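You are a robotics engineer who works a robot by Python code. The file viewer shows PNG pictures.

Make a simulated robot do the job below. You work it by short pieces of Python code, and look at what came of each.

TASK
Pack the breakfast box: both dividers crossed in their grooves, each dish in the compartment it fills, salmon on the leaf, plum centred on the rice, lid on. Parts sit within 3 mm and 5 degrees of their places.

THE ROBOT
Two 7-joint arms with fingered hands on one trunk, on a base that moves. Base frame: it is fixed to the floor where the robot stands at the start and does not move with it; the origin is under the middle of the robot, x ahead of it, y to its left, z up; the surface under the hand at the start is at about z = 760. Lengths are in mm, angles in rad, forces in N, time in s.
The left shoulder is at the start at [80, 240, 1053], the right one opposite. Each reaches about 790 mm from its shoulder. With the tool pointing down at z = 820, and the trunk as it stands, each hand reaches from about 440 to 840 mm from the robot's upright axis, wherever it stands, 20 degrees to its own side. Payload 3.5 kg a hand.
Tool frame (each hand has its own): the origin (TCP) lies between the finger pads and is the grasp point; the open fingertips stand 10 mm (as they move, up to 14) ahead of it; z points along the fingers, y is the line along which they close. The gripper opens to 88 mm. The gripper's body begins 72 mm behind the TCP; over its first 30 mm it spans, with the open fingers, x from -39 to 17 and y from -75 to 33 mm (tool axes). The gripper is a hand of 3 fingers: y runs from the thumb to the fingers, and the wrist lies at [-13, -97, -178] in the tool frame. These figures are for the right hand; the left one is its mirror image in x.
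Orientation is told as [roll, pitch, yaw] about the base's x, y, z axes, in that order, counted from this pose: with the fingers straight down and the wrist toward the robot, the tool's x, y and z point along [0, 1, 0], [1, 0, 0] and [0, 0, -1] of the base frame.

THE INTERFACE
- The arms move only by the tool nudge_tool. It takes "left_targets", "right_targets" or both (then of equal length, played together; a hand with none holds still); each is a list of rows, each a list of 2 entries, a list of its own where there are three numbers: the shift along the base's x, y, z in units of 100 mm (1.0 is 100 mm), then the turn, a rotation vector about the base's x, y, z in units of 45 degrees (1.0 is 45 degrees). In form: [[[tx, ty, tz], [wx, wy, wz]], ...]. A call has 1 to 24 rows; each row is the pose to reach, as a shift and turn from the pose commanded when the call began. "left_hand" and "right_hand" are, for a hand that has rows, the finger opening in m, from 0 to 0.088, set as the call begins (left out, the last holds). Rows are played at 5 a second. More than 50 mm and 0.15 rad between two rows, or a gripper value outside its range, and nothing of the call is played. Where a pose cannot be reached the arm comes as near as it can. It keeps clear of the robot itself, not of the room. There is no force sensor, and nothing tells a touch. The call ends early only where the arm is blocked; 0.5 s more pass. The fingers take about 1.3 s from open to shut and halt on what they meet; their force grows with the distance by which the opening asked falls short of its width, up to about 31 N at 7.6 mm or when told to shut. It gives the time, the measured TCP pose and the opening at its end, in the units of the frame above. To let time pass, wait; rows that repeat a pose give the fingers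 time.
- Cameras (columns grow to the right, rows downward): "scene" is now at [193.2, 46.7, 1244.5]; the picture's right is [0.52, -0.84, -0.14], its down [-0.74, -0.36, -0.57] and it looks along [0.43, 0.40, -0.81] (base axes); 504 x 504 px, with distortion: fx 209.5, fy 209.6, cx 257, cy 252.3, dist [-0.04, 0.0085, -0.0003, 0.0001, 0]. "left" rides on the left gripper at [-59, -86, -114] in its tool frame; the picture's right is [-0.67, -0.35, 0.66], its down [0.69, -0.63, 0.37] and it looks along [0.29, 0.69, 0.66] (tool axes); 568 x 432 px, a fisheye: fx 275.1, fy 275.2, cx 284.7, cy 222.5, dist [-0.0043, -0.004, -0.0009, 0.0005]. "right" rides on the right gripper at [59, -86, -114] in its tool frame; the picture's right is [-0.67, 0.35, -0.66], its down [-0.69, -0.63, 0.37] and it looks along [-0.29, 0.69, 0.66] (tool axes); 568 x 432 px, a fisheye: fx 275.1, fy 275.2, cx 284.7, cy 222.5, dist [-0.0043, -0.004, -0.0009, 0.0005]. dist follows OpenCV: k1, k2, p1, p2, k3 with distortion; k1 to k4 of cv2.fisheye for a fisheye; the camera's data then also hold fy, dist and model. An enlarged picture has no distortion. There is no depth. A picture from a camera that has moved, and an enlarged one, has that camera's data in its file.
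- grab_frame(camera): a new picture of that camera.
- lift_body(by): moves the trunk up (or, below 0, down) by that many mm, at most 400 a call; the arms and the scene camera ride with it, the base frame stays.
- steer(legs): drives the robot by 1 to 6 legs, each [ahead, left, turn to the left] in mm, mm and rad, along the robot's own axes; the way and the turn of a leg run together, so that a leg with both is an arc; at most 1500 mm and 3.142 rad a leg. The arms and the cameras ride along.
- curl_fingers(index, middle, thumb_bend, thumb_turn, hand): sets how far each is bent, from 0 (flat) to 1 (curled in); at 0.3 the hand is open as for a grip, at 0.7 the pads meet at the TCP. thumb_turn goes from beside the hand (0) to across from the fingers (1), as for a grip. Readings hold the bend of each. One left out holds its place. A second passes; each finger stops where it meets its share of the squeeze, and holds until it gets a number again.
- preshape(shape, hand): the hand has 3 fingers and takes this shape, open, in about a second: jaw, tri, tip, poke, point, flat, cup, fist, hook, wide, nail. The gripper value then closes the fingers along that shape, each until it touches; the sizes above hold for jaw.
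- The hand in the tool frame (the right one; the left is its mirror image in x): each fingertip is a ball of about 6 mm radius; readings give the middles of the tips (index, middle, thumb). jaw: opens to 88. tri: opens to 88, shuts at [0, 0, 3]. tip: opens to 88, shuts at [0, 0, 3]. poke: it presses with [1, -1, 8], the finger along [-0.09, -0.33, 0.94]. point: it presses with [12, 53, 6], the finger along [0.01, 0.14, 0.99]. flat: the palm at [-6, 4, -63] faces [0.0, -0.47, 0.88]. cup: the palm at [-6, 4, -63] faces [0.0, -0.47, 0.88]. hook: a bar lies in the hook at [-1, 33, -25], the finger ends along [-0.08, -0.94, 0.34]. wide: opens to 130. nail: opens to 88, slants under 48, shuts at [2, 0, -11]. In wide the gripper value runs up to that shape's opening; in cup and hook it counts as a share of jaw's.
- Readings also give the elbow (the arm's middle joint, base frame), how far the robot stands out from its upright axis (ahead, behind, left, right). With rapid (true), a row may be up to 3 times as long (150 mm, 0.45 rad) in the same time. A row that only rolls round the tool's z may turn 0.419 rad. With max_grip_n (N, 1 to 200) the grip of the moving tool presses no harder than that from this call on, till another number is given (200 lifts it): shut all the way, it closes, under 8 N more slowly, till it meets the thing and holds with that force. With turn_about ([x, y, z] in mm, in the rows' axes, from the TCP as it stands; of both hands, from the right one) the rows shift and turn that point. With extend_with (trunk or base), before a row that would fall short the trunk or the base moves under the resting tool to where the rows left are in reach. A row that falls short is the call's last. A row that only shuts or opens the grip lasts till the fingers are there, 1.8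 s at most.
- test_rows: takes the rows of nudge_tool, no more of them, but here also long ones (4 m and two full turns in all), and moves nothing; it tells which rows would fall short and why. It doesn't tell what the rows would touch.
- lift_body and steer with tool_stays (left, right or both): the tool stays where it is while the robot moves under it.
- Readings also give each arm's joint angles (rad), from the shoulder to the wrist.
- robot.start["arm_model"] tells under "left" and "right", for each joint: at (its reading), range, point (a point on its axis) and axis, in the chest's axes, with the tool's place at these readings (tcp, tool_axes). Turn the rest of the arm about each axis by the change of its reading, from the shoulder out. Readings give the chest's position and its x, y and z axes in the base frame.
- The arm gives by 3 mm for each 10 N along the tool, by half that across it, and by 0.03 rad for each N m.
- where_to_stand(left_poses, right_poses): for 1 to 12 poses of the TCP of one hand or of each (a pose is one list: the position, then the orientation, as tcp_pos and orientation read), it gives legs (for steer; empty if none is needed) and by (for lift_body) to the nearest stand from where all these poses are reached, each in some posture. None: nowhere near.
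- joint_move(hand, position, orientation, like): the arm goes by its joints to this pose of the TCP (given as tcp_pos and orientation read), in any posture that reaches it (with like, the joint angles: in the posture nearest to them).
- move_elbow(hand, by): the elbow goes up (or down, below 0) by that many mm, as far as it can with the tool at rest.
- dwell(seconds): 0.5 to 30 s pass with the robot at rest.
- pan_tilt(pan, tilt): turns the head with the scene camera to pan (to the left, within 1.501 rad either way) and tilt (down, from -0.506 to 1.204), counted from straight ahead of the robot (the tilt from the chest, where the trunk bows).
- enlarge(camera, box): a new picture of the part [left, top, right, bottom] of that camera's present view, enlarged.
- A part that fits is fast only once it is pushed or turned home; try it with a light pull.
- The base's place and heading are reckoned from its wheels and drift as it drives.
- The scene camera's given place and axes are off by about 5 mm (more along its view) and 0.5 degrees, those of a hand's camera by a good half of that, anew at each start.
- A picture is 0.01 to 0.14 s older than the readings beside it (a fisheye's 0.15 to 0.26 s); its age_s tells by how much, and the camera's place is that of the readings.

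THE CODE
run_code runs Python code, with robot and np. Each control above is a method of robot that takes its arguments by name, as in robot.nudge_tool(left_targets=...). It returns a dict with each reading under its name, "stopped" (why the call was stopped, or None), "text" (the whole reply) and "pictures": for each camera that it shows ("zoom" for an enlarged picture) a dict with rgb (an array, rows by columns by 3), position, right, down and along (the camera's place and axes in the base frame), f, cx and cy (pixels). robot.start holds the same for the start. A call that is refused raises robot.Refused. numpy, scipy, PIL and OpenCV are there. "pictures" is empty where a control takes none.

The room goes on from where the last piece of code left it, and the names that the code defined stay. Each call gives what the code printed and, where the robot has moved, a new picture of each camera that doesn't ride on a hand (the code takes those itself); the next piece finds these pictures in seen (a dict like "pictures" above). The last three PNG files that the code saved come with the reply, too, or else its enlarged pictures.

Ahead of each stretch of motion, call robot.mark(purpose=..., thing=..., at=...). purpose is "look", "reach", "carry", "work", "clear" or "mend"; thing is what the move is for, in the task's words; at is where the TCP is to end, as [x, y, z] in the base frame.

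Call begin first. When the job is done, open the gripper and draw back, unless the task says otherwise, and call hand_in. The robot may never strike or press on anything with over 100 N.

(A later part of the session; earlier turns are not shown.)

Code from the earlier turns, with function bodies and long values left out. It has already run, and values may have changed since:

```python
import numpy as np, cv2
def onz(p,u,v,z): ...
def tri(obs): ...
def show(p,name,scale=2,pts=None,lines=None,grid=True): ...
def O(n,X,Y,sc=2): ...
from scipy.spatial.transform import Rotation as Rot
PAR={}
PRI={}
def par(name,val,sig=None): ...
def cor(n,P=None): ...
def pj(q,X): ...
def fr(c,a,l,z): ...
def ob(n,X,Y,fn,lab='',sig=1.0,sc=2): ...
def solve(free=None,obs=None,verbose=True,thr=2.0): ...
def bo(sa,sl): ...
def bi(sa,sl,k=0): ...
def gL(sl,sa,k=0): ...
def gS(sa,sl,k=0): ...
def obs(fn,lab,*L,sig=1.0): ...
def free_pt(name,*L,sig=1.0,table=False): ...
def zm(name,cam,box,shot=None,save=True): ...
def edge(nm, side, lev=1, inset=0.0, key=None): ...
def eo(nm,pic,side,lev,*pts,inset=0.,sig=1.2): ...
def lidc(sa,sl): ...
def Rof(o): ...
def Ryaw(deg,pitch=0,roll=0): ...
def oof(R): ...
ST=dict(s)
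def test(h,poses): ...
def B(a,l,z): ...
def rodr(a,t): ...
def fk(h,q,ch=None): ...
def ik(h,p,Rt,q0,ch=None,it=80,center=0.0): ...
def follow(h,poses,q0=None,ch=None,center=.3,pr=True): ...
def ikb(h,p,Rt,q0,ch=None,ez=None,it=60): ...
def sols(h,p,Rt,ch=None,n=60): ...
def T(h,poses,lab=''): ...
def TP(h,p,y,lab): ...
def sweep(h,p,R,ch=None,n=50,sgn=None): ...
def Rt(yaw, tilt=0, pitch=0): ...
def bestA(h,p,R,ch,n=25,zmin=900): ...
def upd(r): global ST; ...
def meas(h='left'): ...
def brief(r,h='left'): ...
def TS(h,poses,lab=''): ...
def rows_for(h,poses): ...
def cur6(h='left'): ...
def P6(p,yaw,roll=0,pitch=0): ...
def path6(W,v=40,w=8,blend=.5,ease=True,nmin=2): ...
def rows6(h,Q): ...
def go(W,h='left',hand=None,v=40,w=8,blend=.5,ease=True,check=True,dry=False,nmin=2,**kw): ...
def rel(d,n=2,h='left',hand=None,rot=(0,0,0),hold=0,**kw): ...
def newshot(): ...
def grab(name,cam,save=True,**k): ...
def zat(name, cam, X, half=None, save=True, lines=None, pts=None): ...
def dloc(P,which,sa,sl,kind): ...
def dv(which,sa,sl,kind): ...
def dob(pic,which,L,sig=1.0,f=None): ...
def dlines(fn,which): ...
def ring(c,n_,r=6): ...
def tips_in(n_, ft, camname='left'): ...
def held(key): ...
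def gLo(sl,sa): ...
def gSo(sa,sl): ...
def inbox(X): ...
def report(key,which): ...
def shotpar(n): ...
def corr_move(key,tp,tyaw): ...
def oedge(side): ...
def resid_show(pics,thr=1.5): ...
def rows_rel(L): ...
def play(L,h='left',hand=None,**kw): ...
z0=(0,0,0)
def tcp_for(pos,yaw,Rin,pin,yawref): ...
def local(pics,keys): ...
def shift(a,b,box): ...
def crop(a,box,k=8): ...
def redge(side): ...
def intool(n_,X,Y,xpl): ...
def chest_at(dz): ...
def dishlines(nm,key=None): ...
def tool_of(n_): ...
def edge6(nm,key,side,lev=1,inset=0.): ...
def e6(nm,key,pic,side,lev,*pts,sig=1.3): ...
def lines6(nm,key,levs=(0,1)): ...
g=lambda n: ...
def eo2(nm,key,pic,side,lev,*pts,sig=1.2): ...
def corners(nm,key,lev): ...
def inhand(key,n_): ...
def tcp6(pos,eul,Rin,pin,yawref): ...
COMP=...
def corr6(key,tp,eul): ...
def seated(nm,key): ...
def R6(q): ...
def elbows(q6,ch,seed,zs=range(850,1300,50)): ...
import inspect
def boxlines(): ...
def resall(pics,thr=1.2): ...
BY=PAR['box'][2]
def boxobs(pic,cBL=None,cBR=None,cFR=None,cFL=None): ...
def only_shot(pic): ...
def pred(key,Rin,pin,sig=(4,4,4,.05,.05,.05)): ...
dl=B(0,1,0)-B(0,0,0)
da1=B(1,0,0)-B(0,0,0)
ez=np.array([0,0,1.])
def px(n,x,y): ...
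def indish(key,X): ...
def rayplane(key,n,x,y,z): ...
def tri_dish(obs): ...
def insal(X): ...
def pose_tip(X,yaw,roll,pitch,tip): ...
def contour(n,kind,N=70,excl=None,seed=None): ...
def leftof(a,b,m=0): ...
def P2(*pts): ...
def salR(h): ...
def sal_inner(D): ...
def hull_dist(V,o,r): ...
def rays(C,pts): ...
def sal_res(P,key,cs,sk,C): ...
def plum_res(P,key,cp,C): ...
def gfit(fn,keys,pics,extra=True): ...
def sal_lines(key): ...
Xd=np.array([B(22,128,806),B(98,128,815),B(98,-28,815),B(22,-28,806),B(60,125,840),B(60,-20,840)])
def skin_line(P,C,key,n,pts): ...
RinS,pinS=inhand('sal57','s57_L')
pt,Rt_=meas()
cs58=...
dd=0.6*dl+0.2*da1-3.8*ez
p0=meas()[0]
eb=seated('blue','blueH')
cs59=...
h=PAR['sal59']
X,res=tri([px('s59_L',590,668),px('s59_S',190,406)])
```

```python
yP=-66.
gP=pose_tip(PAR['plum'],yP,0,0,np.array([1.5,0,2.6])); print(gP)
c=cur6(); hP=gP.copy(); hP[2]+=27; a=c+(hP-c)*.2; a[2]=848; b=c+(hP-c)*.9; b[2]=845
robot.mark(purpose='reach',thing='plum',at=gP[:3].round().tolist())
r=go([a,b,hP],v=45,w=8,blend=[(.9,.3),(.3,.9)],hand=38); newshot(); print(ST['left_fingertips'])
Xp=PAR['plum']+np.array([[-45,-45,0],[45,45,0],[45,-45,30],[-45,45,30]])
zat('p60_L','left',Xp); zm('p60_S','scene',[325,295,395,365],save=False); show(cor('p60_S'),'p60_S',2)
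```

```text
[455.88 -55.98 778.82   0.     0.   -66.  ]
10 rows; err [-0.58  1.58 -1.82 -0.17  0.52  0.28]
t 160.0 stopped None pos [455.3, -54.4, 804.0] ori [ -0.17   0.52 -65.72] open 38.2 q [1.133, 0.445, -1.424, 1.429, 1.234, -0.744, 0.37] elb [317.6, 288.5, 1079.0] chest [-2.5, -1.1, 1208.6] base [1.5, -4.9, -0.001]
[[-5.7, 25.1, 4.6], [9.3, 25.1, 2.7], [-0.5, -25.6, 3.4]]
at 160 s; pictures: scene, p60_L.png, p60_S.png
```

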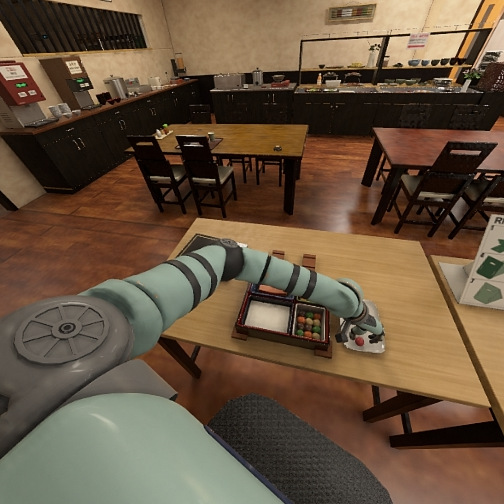

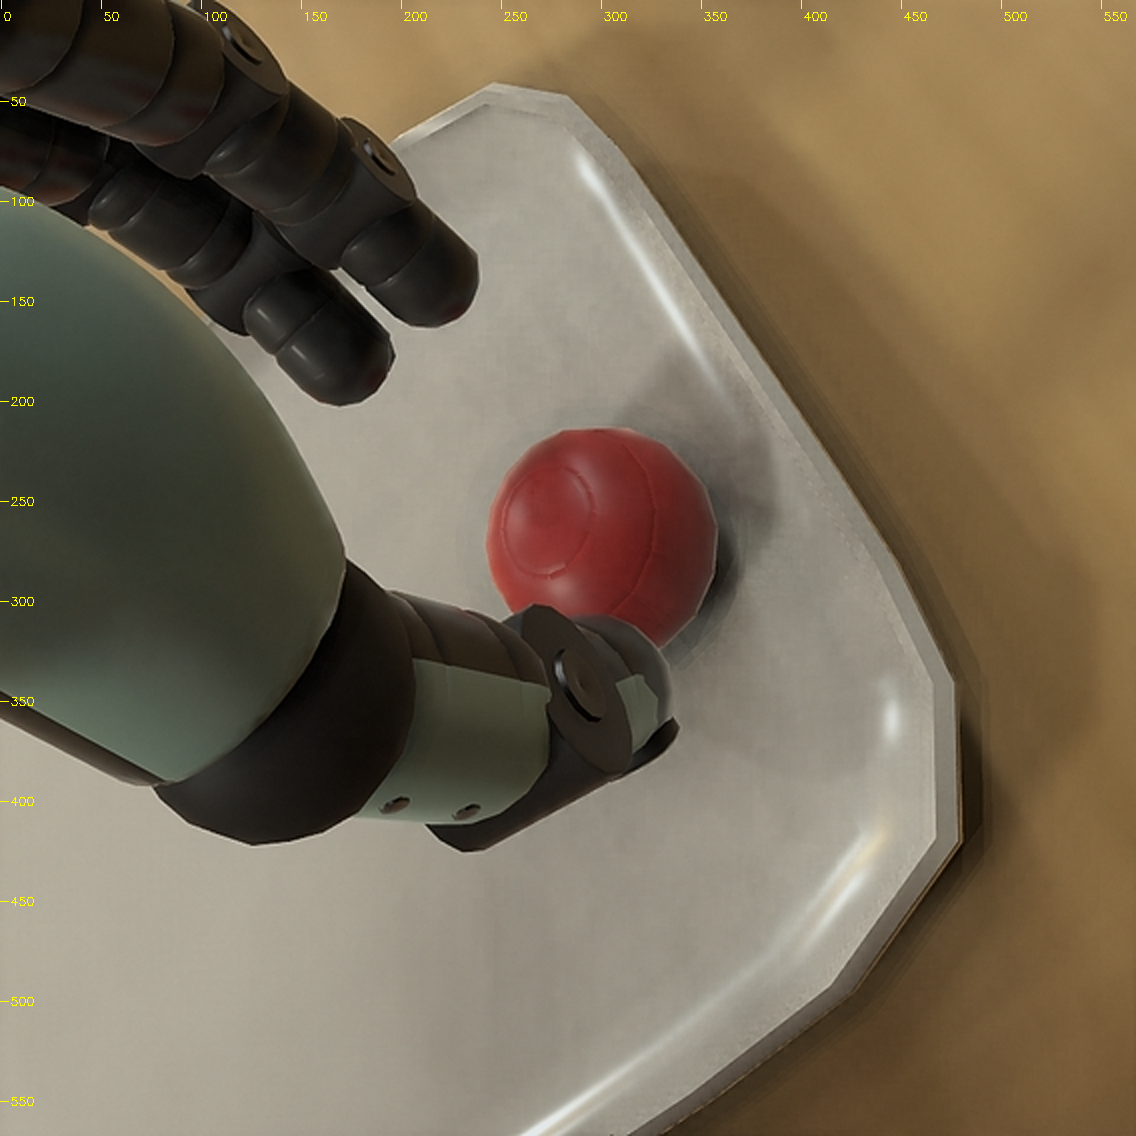

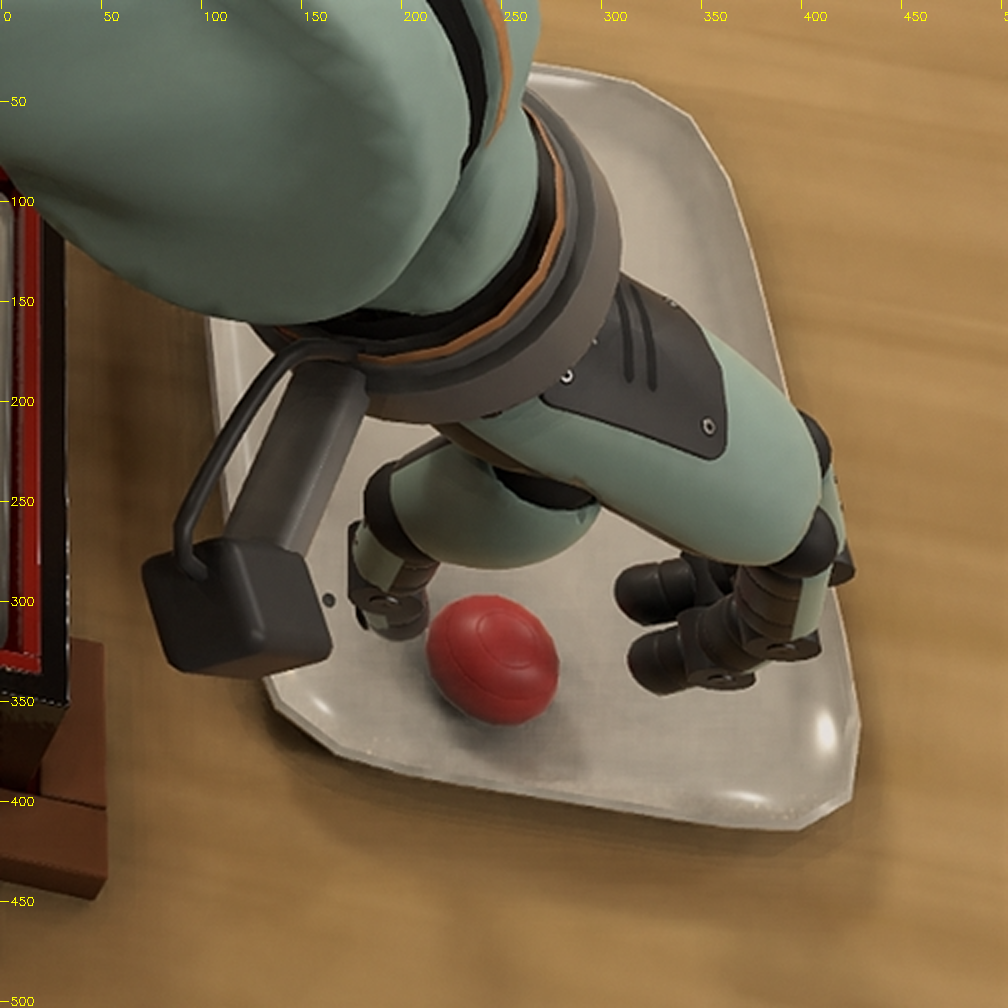

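```python
cp60={'p60_L':contour('p60_L','pl',40,seed=(600,520),excl=lambda x,y:(y>595 and 505<x<668)),'p60_S':contour('p60_S','pl',30,seed=(492,660))}
gfit(lambda P,C: plum_res(P,'plum',cp60,C),[],['p60_L','p60_S'],extra=False)
pt,Rtl=tool_of('p60_L'); print(pt,meas()[0],'plum in tool',Rtl.T@(PAR['plum']-pt))
tp=[pt+Rtl@np.array(f) for f in ST['left_fingertips']]
for nm,o in (('index',[('p60_L',428,278),('p60_S',660,660)]),('middle',[('p60_L',343,355),('p60_S',648,594)]),('thumb',[('p60_L',612,672),('p60_S',398,608)])):
    X,res=tri([px(*q) for q in o]); print(nm,(Rtl.T@(X-pt)).round(1),np.round(res,1))
show(cor('p60_L'),'o1',2,lines=[ring(t,'p60_L') for t in tp]+[ring(PAR['plum'],'p60_L',12.3)]); show(cor('p60_S'),'o2',2,lines=[ring(t,'p60_S') for t in tp]+[ring(PAR['plum'],'p60_S',12.3)])
```

```text
sh_left60 [0.317, -0.261, 0.089, 0.0, 0.0, -0.0] [0.33, 0.36, 0.9, 0.0, 0.0, 0.0]
sh_scene60 [0.174, -0.006, -0.091, -0.0, 0.0, -0.0] [0.5, 0.49, 0.57, 0.0, 0.0, 0.0]
cost 1.8005816348965338 72
[455.66 -56.25 805.6 ] [455.3 -54.4 804. ] plum in tool [ 1.93  0.05 29.37]
index [-5.8 23.4  4.5] [0.4 0.4]
middle [ 8.  24.3  4.9] [0.4 0.4]
thumb [ -5.4 -28.9  -2.1] [1.1 1.1]
at 160 s; pictures: o1.png, o2.png
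```

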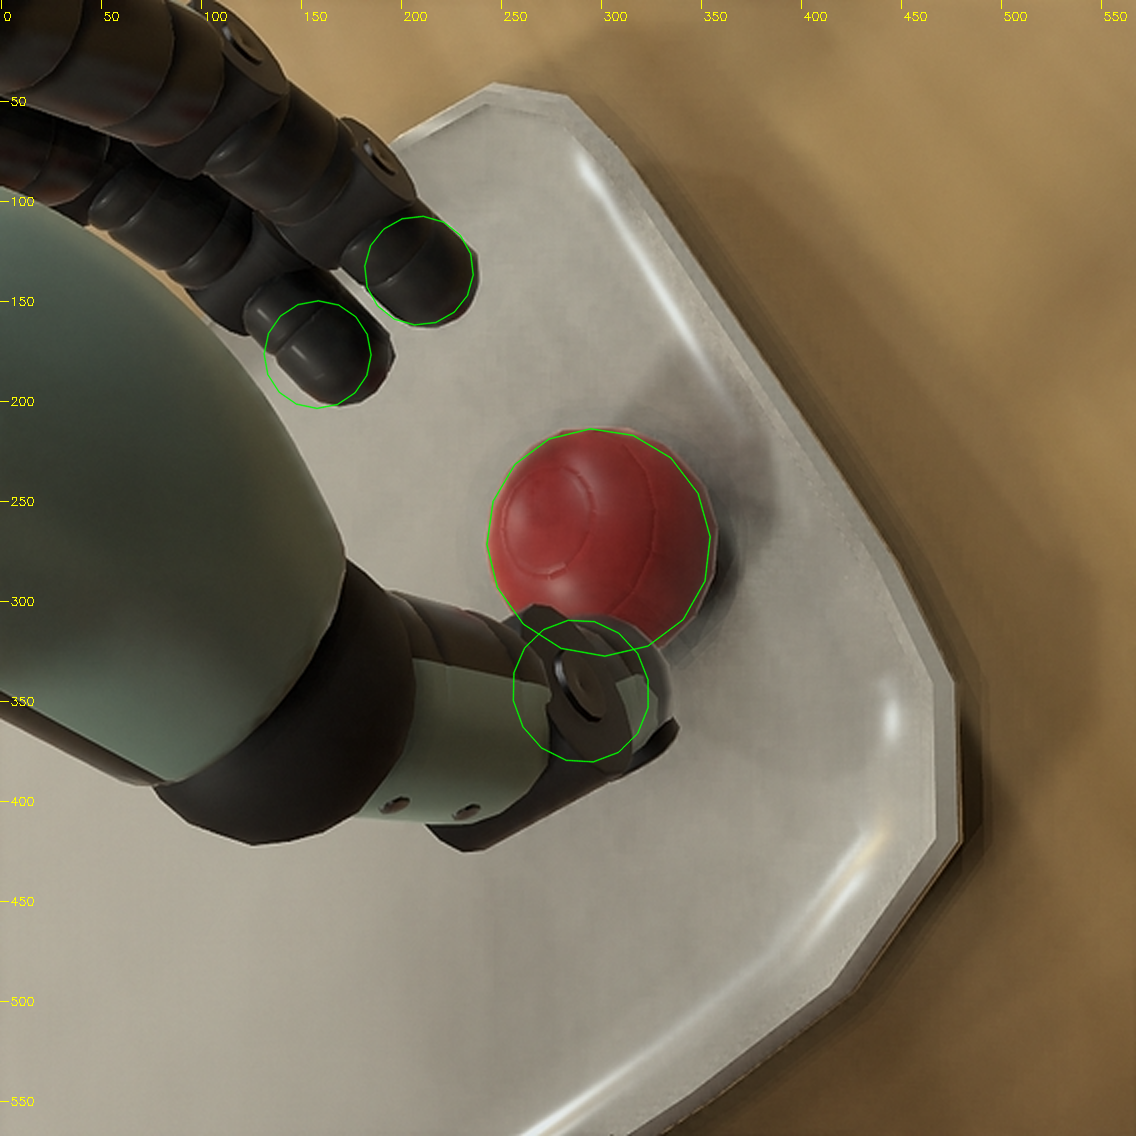

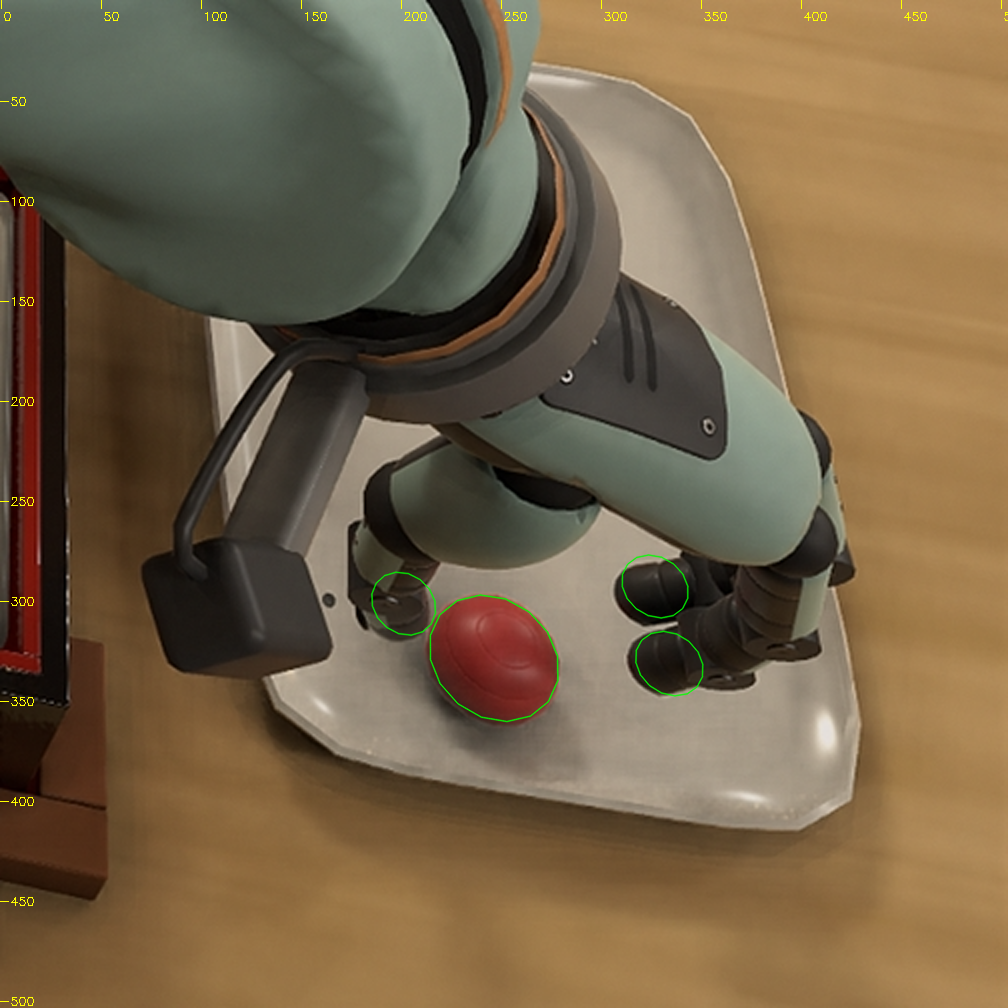

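```python
d=Rtl@np.array([0.8,0.4,25.8]); print(d)
robot.mark(purpose='reach',thing='plum',at=(pt+d).round().tolist())
r=play([(np.r_[d[:2],d[2]*.35],z0),(np.r_[d[:2],d[2]*.8],z0),(d,z0)])
r=play([([0,0,0],z0)]*4,hand=18,max_grip_n=3); print(ST['left_fingertips']); newshot()
zat('p61_L','left',Xp); zm('p61_S','scene',[335,310,390,365],save=False); show(cor('p61_S'),'p61_S',2)
```

```text
[  0.73   0.09 -25.81]
t 161.0 stopped None pos [456.1, -54.9, 779.5] ori [ -0.17   0.63 -65.72] open 37.8 q [1.096, 0.407, -1.436, 1.347, 1.225, -0.689, 0.304] elb [313.6, 277.6, 1066.1] chest [-2.6, -1.0, 1208.6] base [1.5, -4.9, -0.001]
t 162.8 stopped None pos [456.3, -54.9, 779.6] ori [ -0.17   0.52 -65.72] open 20.1 q [1.096, 0.407, -1.436, 1.349, 1.225, -0.689, 0.304] elb [313.6, 277.6, 1066.1] chest [-2.5, -1.1, 1208.6] base [1.5, -4.9, -0.001]
[[-5.1, 15.2, 2.6], [8.7, 16.3, 2.4], [0.3, -16.5, 1.8]]
at 163 s; pictures: scene, p61_L.png, p61_S.png
```

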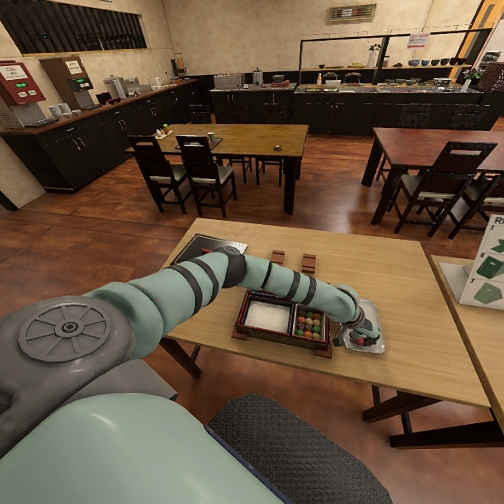

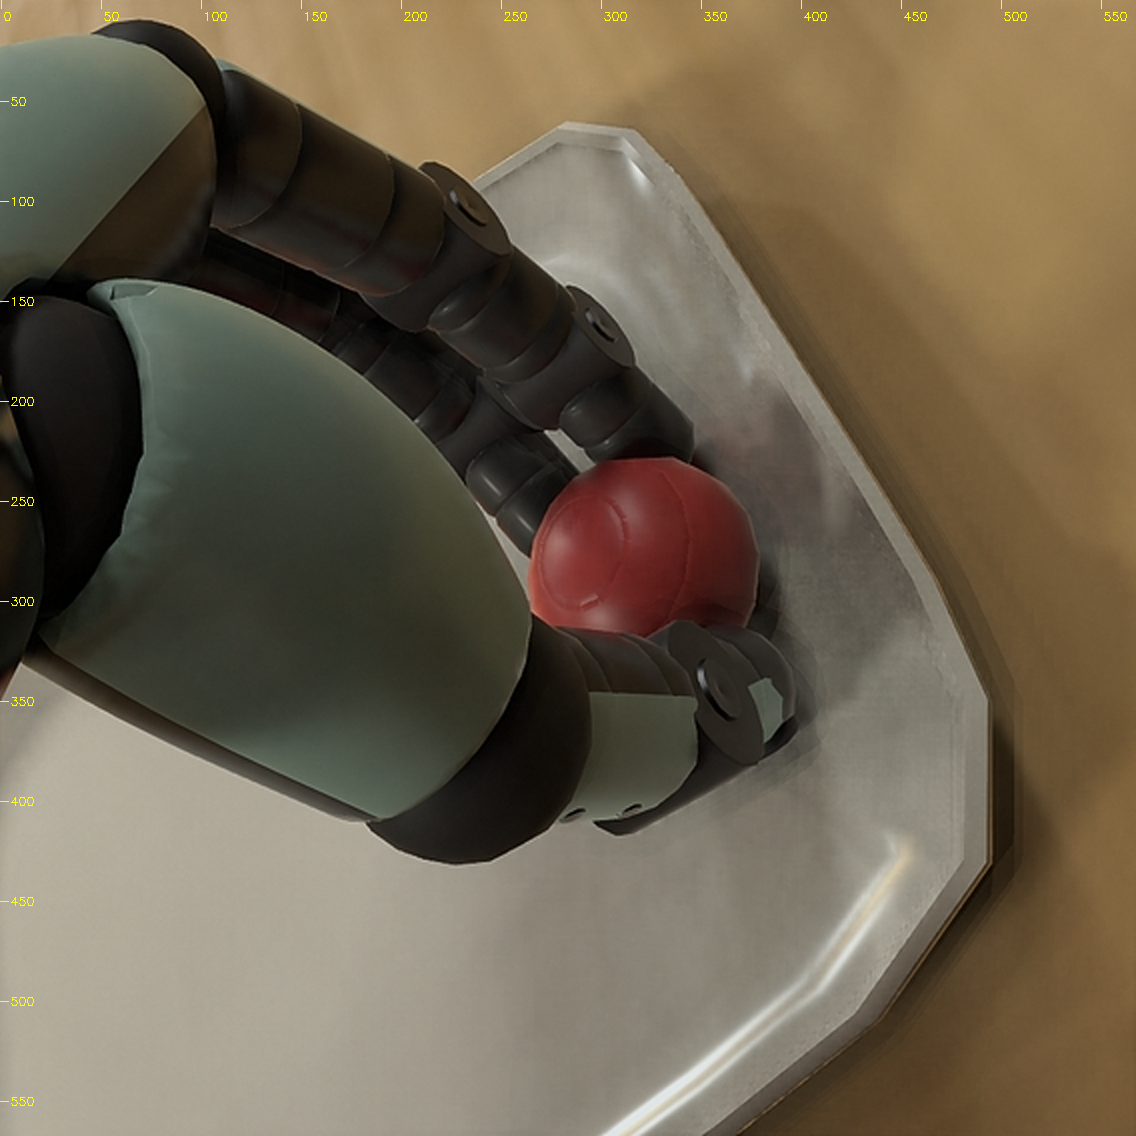

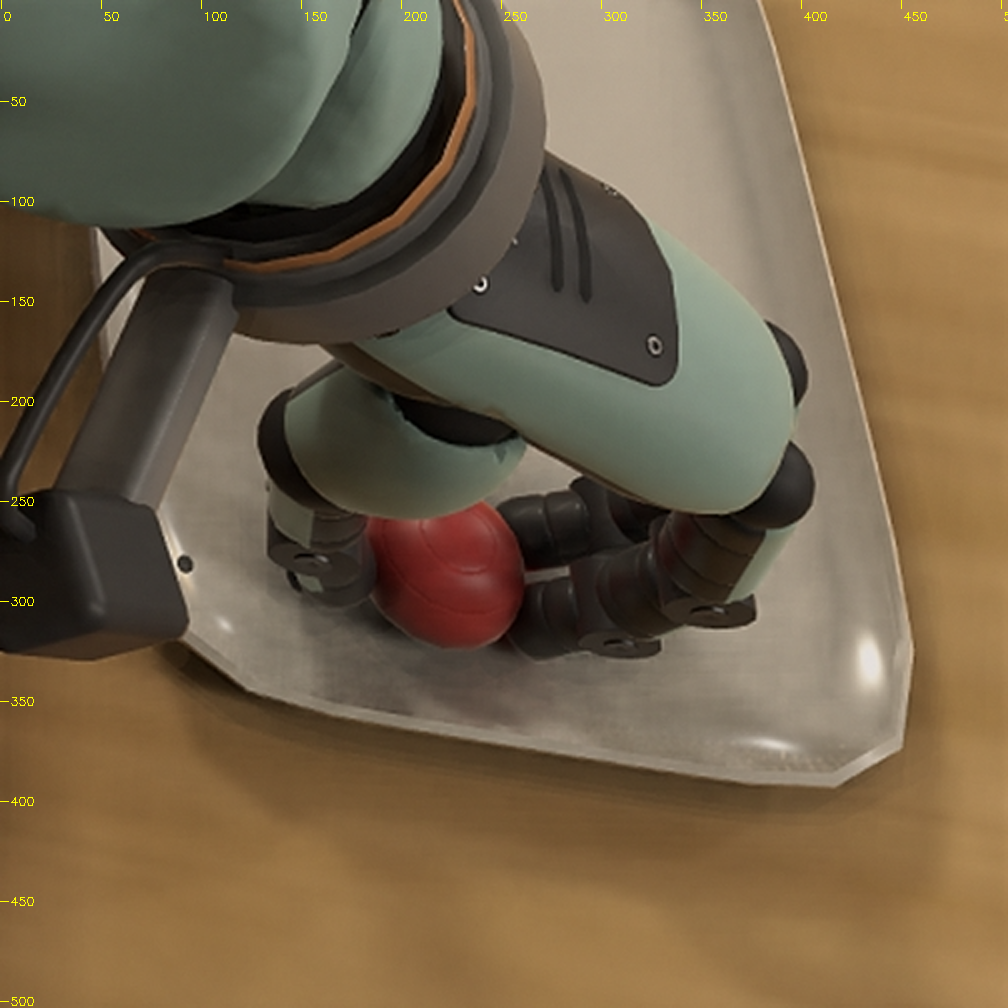

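```python
rc=inbox(np.r_[PAR['riceG'][:2],0])[:2]; print(rc,PAR['ricelev'])
tP=B(-41.4,50.5,788.3+11.2)
hR=pose_tip(tP+[0,0,10],-66,0,0,np.array([1.2,-0.3,3.3])); print(hR)
c=cur6(); u=c.copy(); u[2]=850; u[:2]+=(hR[:2]-c[:2])*.05; m=hR.copy(); m[2]=850; m[:2]-=(hR[:2]-c[:2])*.08
robot.mark(purpose='carry',thing='plum',at=(hR[:3]-[0,0,10]).round().tolist())
r=go([u,m,hR],v=35,w=7,blend=[(.55,.2),(.25,.8)]); newshot(); print(ST['left_fingertips'])
Xr=np.array([B(14,126,806),B(14,-25,806),B(-97,126,806),B(-97,-25,806)])
zat('p62_L','left',Xr); zm('p62_S','scene',[232,278,308,354],save=False); show(cor('p62_S'),'p62_S',2)
```

```text
[-41.5   50.33] [24.22  8.77]
[382.16 215.84 812.8    0.     0.   -66.  ]
12 rows; err [-0.76  0.16 -0.1   0.23 -0.06 -0.  ]
t 166.3 stopped None pos [381.4, 216.0, 812.7] ori [  0.23  -0.06 -66.  ] open 18.2 q [0.918, 1.26, -1.484, 1.936, 1.503, -0.421, -0.244] elb [203.0, 492.8, 1158.7] chest [-4.5, -0.2, 1209.3] base [1.5, -4.9, -0.001]
[[-5.1, 15.2, 2.6], [8.7, 16.3, 2.4], [-1.4, -14.8, 2.8]]
at 166 s; pictures: scene, p62_L.png, p62_S.png
```

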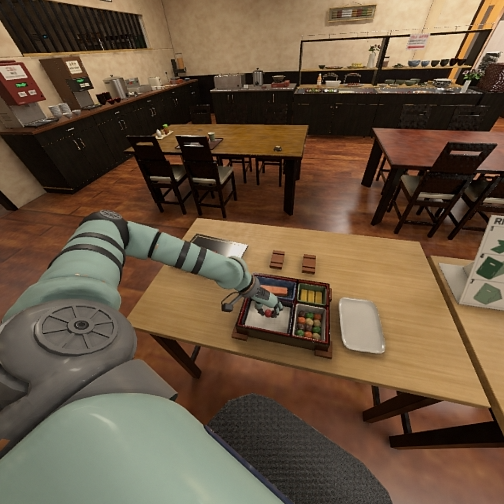

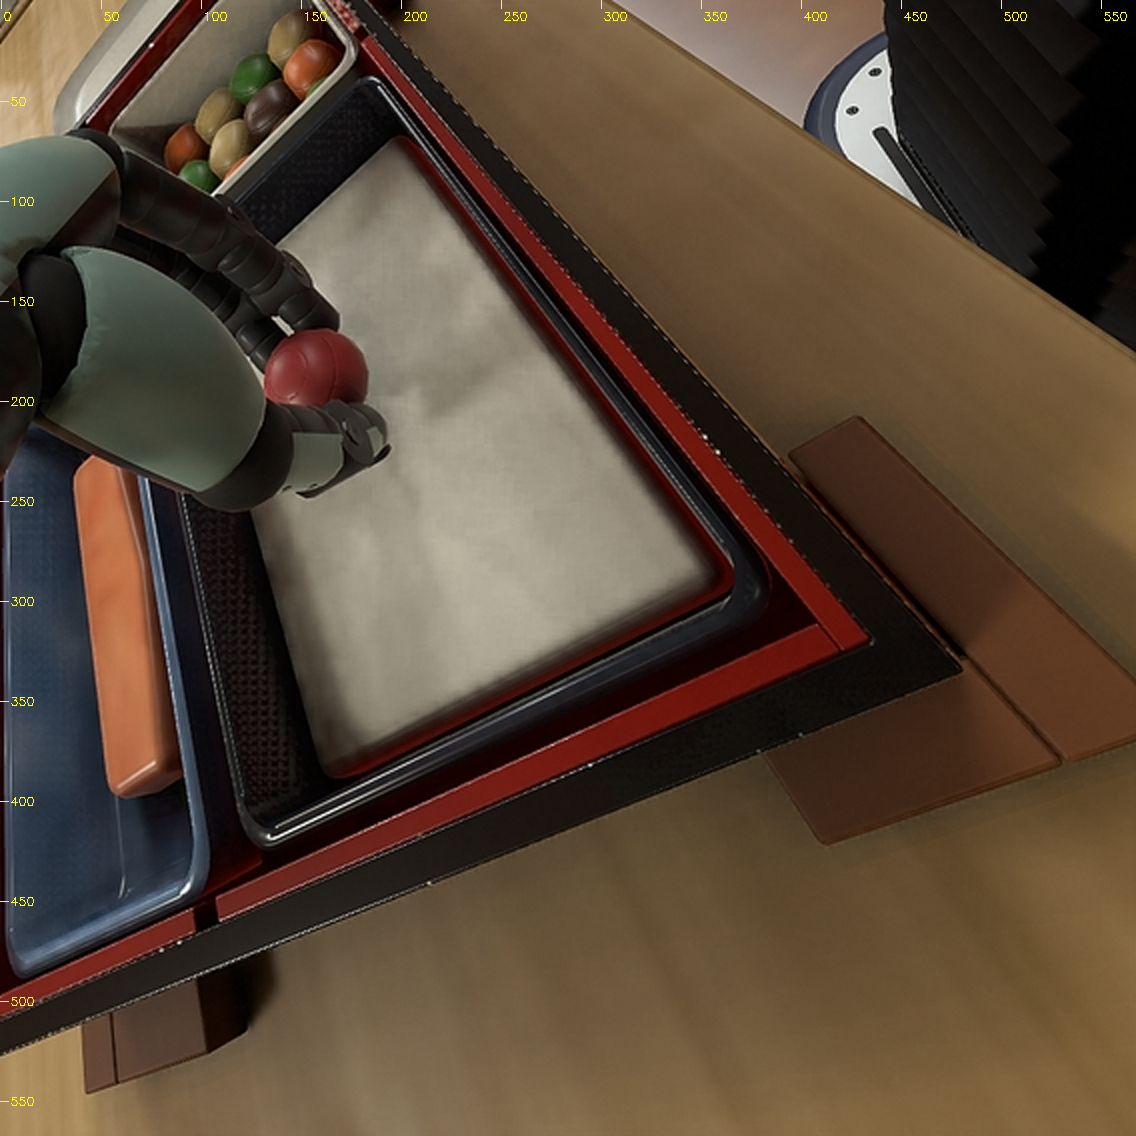

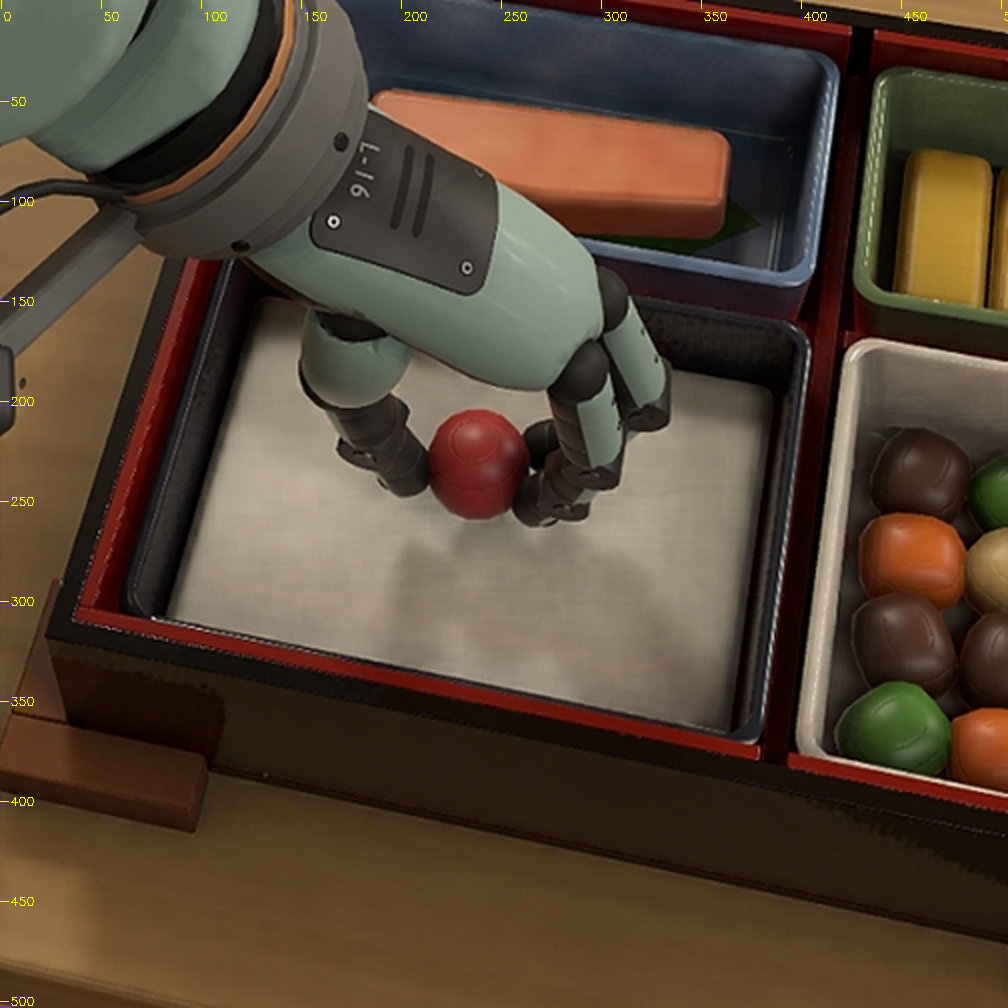

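```python
ob('p62_L',962,669,bo(-1,1),'boFL'); ob('p62_L',819,624,bi(-1,1),'biFL',3); ob('p62_L',193,907,gL(1,1),'gL',2.5); ob('p62_L',215,897,gL(1,-1),'gL',2.5); ob('p62_L',362,37,gS(-1,1),'gS',2.5)
for x,y in [(430,883),(10,1051)]: ob('p62_L',x,y,oedge('L'),'oL',2)
for x,y in [(400,32),(600,258),(780,458)]: ob('p62_L',x,y,oedge('F'),'oF',2)
for x,y in [(88,109),(170,15)]: ob('p62_L',x,y,oedge('R'),'oR',2)
boxobs('p62_S',cFL=(47,635))
for x,y in [(163,272),(100,470)]: ob('p62_S',x,y,oedge('L'),'oL',2)
for x,y in [(400,708),(1000,834)]: ob('p62_S',x,y,oedge('F'),'oF',2.5)
for x,y in [(880,13),(1000,30)]: ob('p62_S',x,y,oedge('B'),'oB',3)
par('riceH',PAR['riceG'].copy()); er=seated('rice','riceH')
for pic,sd,pts,sg in (('p62_L','B',[(222,197),(345,90)],2.5),('p62_L','L',[(182,510),(237,810)],2.5),('p62_L','F',[(300,838),(730,632)],3),('p62_L','R',[(400,99),(745,545)],3),('p62_S','L',[(640,296),(785,319)],2),('p62_S','B',[(811,360),(765,715)],2),('p62_S','F',[(222,272),(124,580)],2)):
    for x,y in pts: ob(pic,x,y,er(sd),'rH'+sd,sg)
cp62={'p62_L':contour('p62_L','pl',40,seed=(318,370),excl=lambda x,y:(y>395)),'p62_S':contour('p62_S','pl',30,seed=(478,462))}
pt,Rtl=tool_of('p62_L'); par('plum62',pt+Rtl@np.array([1.2,0,3.3]),[3,3,3]); par('psq',[.92],[.08])
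def plum_res2(P,key,cp,C,ydir):
    c=P[key]; rr=P['plum_d']; M=np.diag([1,1,rr[0]/rr[1]])+(1/P['psq'][0]-1)*np.outer(ydir,ydir); out=[]
    for n,pts in cp.items():
        for o,r in rays(C(n),pts):
            r2=M@r; r2/=np.linalg.norm(r2); out.append((np.linalg.norm(np.cross(M@(c-o),r2))-rr[0])/0.4/np.sqrt(max(len(pts)/8,1)))
    return out
gfit(lambda P,C: plum_res2(P,'plum62',cp62,C,Rtl[:,1]),['plum62','psq','riceH'],['p62_L','p62_S'])
resall(['p62_L','p62_S'],2)
print('plum',inbox(PAR['plum62']),'rice',inbox(np.r_[PAR['riceH'][:2],0]),np.degrees(PAR['riceH'][2]-BY)+90)
pt,Rtl=tool_of('p62_L'); print('plum in tool',Rtl.T@(PAR['plum62']-pt))
for lab,o in dict(riceBR=[('p62_S',772,388)],).items(): pass
print('rice surface corners',tri([px('p62_L',330,772),px('p62_S',258,298)])[0][2], tri([px('p62_L',402,138),px('p62_S',727,740)])[0][2])
```

```text
plum62 [383.038, 215.74, 810.85] [0.41, 0.29, 0.66]
psq [0.893] [0.02]
riceH [383.601, 215.857, -1.237] [0.54, 0.45, 0.01]
sh_left62 [0.779, 1.775, 0.577, -0.0, 0.0, 0.0] [0.38, 0.32, 0.33, 0.0, 0.0, 0.0]
sh_scene62 [0.324, 0.098, -0.195, -0.0, 0.001, -0.0] [0.49, 0.48, 0.59, 0.0, 0.0, 0.0]
cost 34.45879876434065 114
  r p62_L gS (362, 37) [-1.1  2.9]
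  r p62_L oF (780, 458) [2.1]
  r p62_L rHB (222, 197) [-5.1]
plum [-41.77  49.71 810.85] rice [-41.2   49.64   0.  ] -0.23878517757697182
plum in tool [0.56 0.82 2.17]
rice surface corners 789.1657556472343 785.3339399892888
at 166 s; pictures: none, as the robot has not moved
```

```python
dd=0.5*da1+0.6*dl
robot.mark(purpose='carry',thing='plum',at=(meas()[0]+dd-11.5*ez).round().tolist())
r=play([(dd-5*ez,z0),(dd-9.5*ez,z0),(dd-11.5*ez,z0)])
p0=meas()[0]
robot.mark(purpose='clear',thing='plum',at=(p0+40*ez).round().tolist())
r=play([(0*ez,z0),(0*ez,z0),(0*ez,z0),(5*ez,z0),(15*ez,z0),(28*ez,z0),(40*ez,z0)],hand=38); newshot(); print(ST['left_fingertips'])
zat('p63_L','left',Xr); zm('p63_S','scene',[232,278,308,354],save=False); show(cor('p63_S'),'p63_S',2)
```

```text
t 167.4 stopped None pos [382.0, 217.4, 801.7] ori [  0.23  -0.06 -66.  ] open 19.3 q [0.902, 1.239, -1.489, 1.902, 1.51, -0.403, -0.279] elb [201.0, 487.5, 1152.0] chest [-4.7, -0.3, 1209.4] base [1.5, -4.9, -0.001]
t 170.2 stopped None pos [382.0, 217.2, 840.4] ori [  0.23  -0.06 -66.  ] open 37.4 q [0.958, 1.314, -1.466, 2.002, 1.538, -0.464, -0.211] elb [199.8, 498.9, 1176.3] chest [-4.6, -0.3, 1209.3] base [1.5, -4.9, -0.001]
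[[-5.0, 25.1, 4.1], [10.1, 25.1, 2.8], [0.8, -25.2, 2.1]]
at 170 s; pictures: scene, p63_L.png, p63_S.png
```

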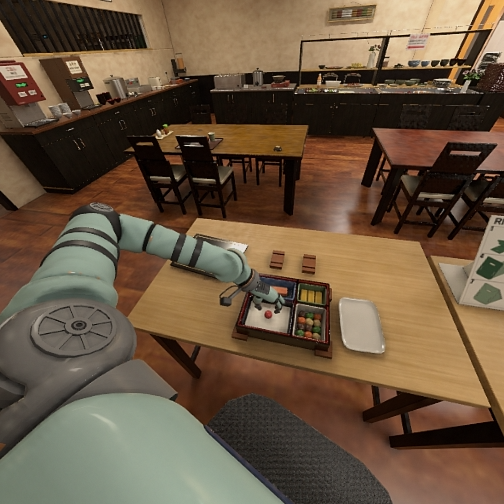

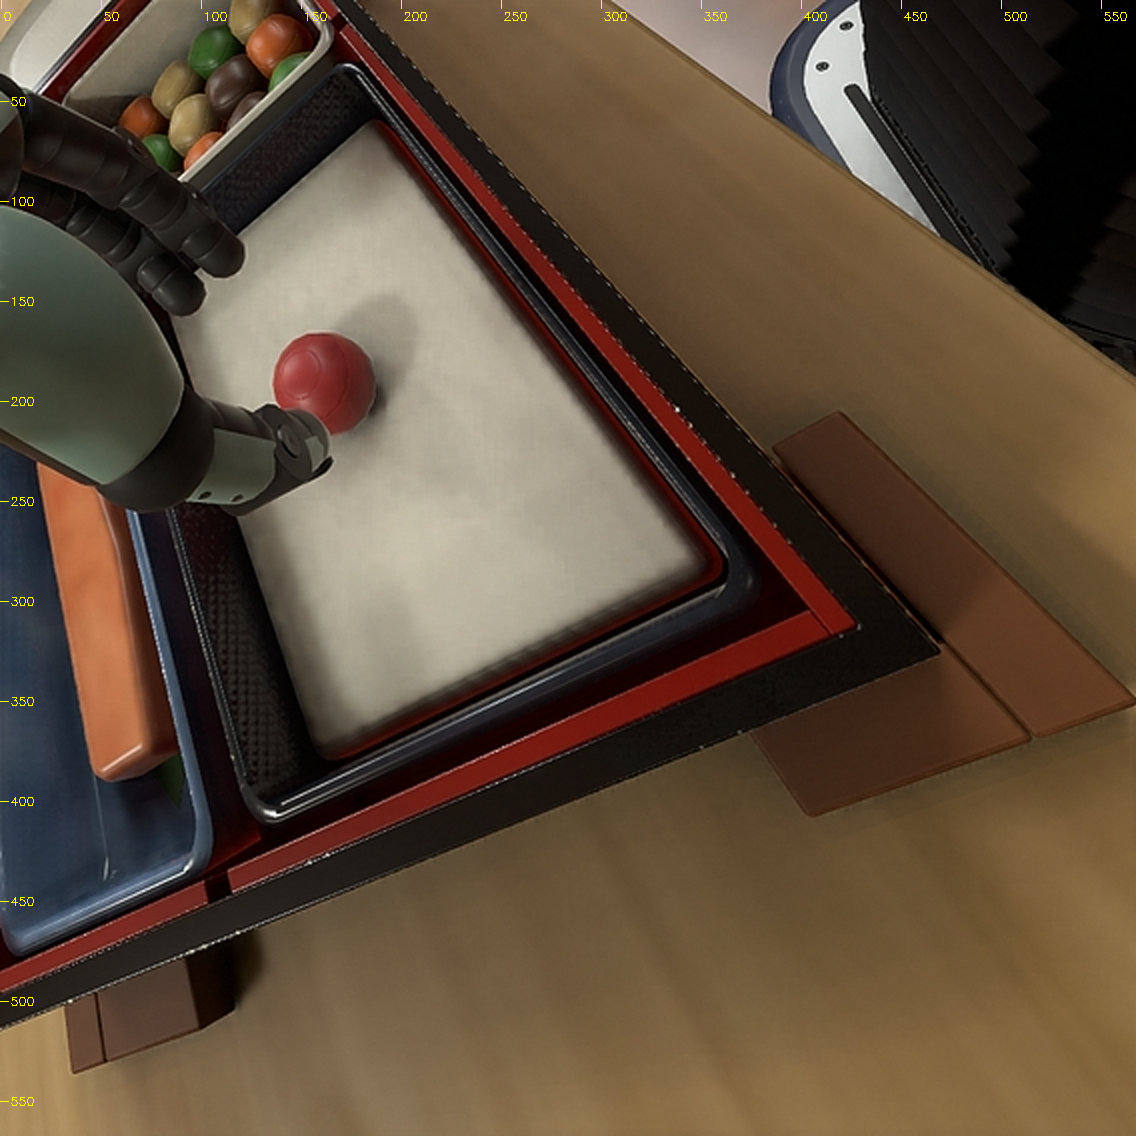

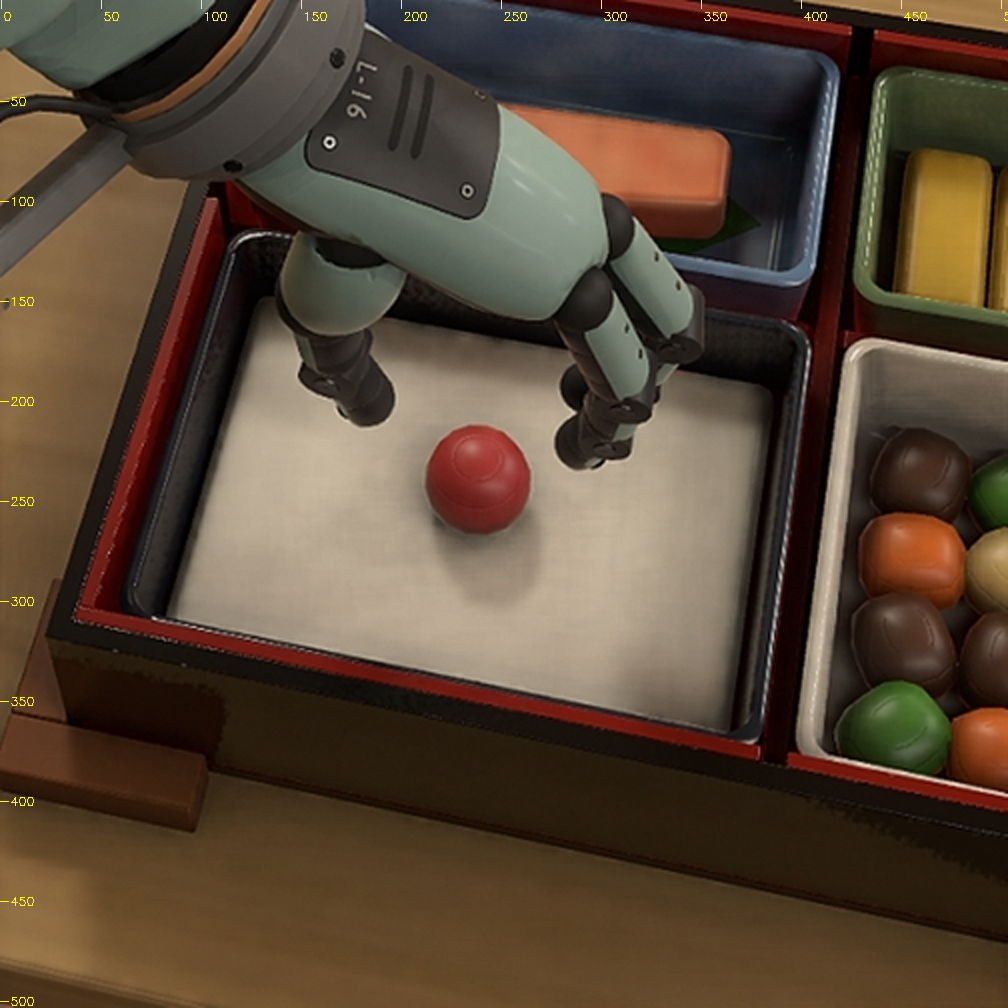

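```python
ob('p63_L',940,651,bo(-1,1),'boFL'); ob('p63_L',807,611,bi(-1,1),'biFL',3); ob('p63_L',204,879,gL(1,1),'gL',2.5); ob('p63_L',227,870,gL(1,-1),'gL',2.5)
for x,y in [(430,854),(10,1025)]: ob('p63_L',x,y,oedge('L'),'oL',2)
for x,y in [(380,28),(600,268),(765,449)]: ob('p63_L',x,y,oedge('F'),'oF',2)
for x,y in [(45,83),(110,8)]: ob('p63_L',x,y,oedge('R'),'oR',2)
boxobs('p63_S',cFL=(47,635))
for x,y in [(163,272),(100,470)]: ob('p63_S',x,y,oedge('L'),'oL',2)
for x,y in [(400,708),(1000,834)]: ob('p63_S',x,y,oedge('F'),'oF',2.5)
for pic,sd,pts,sg in (('p63_L','L',[(170,520),(240,790)],2.5),('p63_L','F',[(300,816),(720,617)],3),('p63_S','L',[(260,230),(785,319)],2),('p63_S','B',[(811,360),(765,715)],2),('p63_S','F',[(222,262),(124,580)],2)):
    for x,y in pts: ob(pic,x,y,er(sd),'rH'+sd,sg)
cp63={'p63_L':contour('p63_L','pl',40,seed=(325,380),excl=lambda x,y:(y>403 and x<335)),'p63_S':contour('p63_S','pl',30,seed=(478,478))}
par('plum63',PAR['plum62']-[0,0,11],[3,3,3]); par('psq',[.97],[.05])
gfit(lambda P,C: plum_res2(P,'plum63',cp63,C,Rtl[:,1]),['plum63','psq','riceH'],['p63_L','p63_S'])
print('plum',inbox(PAR['plum63']),'rice',inbox(np.r_[PAR['riceH'][:2],0]))
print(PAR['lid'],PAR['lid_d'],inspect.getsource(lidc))
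show(cor('lid_s'),'o1',2)
zm('lid63','scene',[165,225,255,290],save=False); show(cor('lid63'),'lid63',2)
```

```text
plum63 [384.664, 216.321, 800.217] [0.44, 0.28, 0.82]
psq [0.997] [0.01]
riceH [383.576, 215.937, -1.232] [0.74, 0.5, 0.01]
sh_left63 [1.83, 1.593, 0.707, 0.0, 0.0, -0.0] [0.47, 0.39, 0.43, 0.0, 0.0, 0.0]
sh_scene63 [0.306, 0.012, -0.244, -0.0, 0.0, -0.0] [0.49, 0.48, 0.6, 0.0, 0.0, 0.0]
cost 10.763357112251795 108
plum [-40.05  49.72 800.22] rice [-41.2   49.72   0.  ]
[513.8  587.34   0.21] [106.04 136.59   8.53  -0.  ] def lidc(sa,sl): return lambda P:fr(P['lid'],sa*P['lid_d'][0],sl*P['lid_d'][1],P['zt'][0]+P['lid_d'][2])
at 170 s; pictures: o1.png, lid63.png
```

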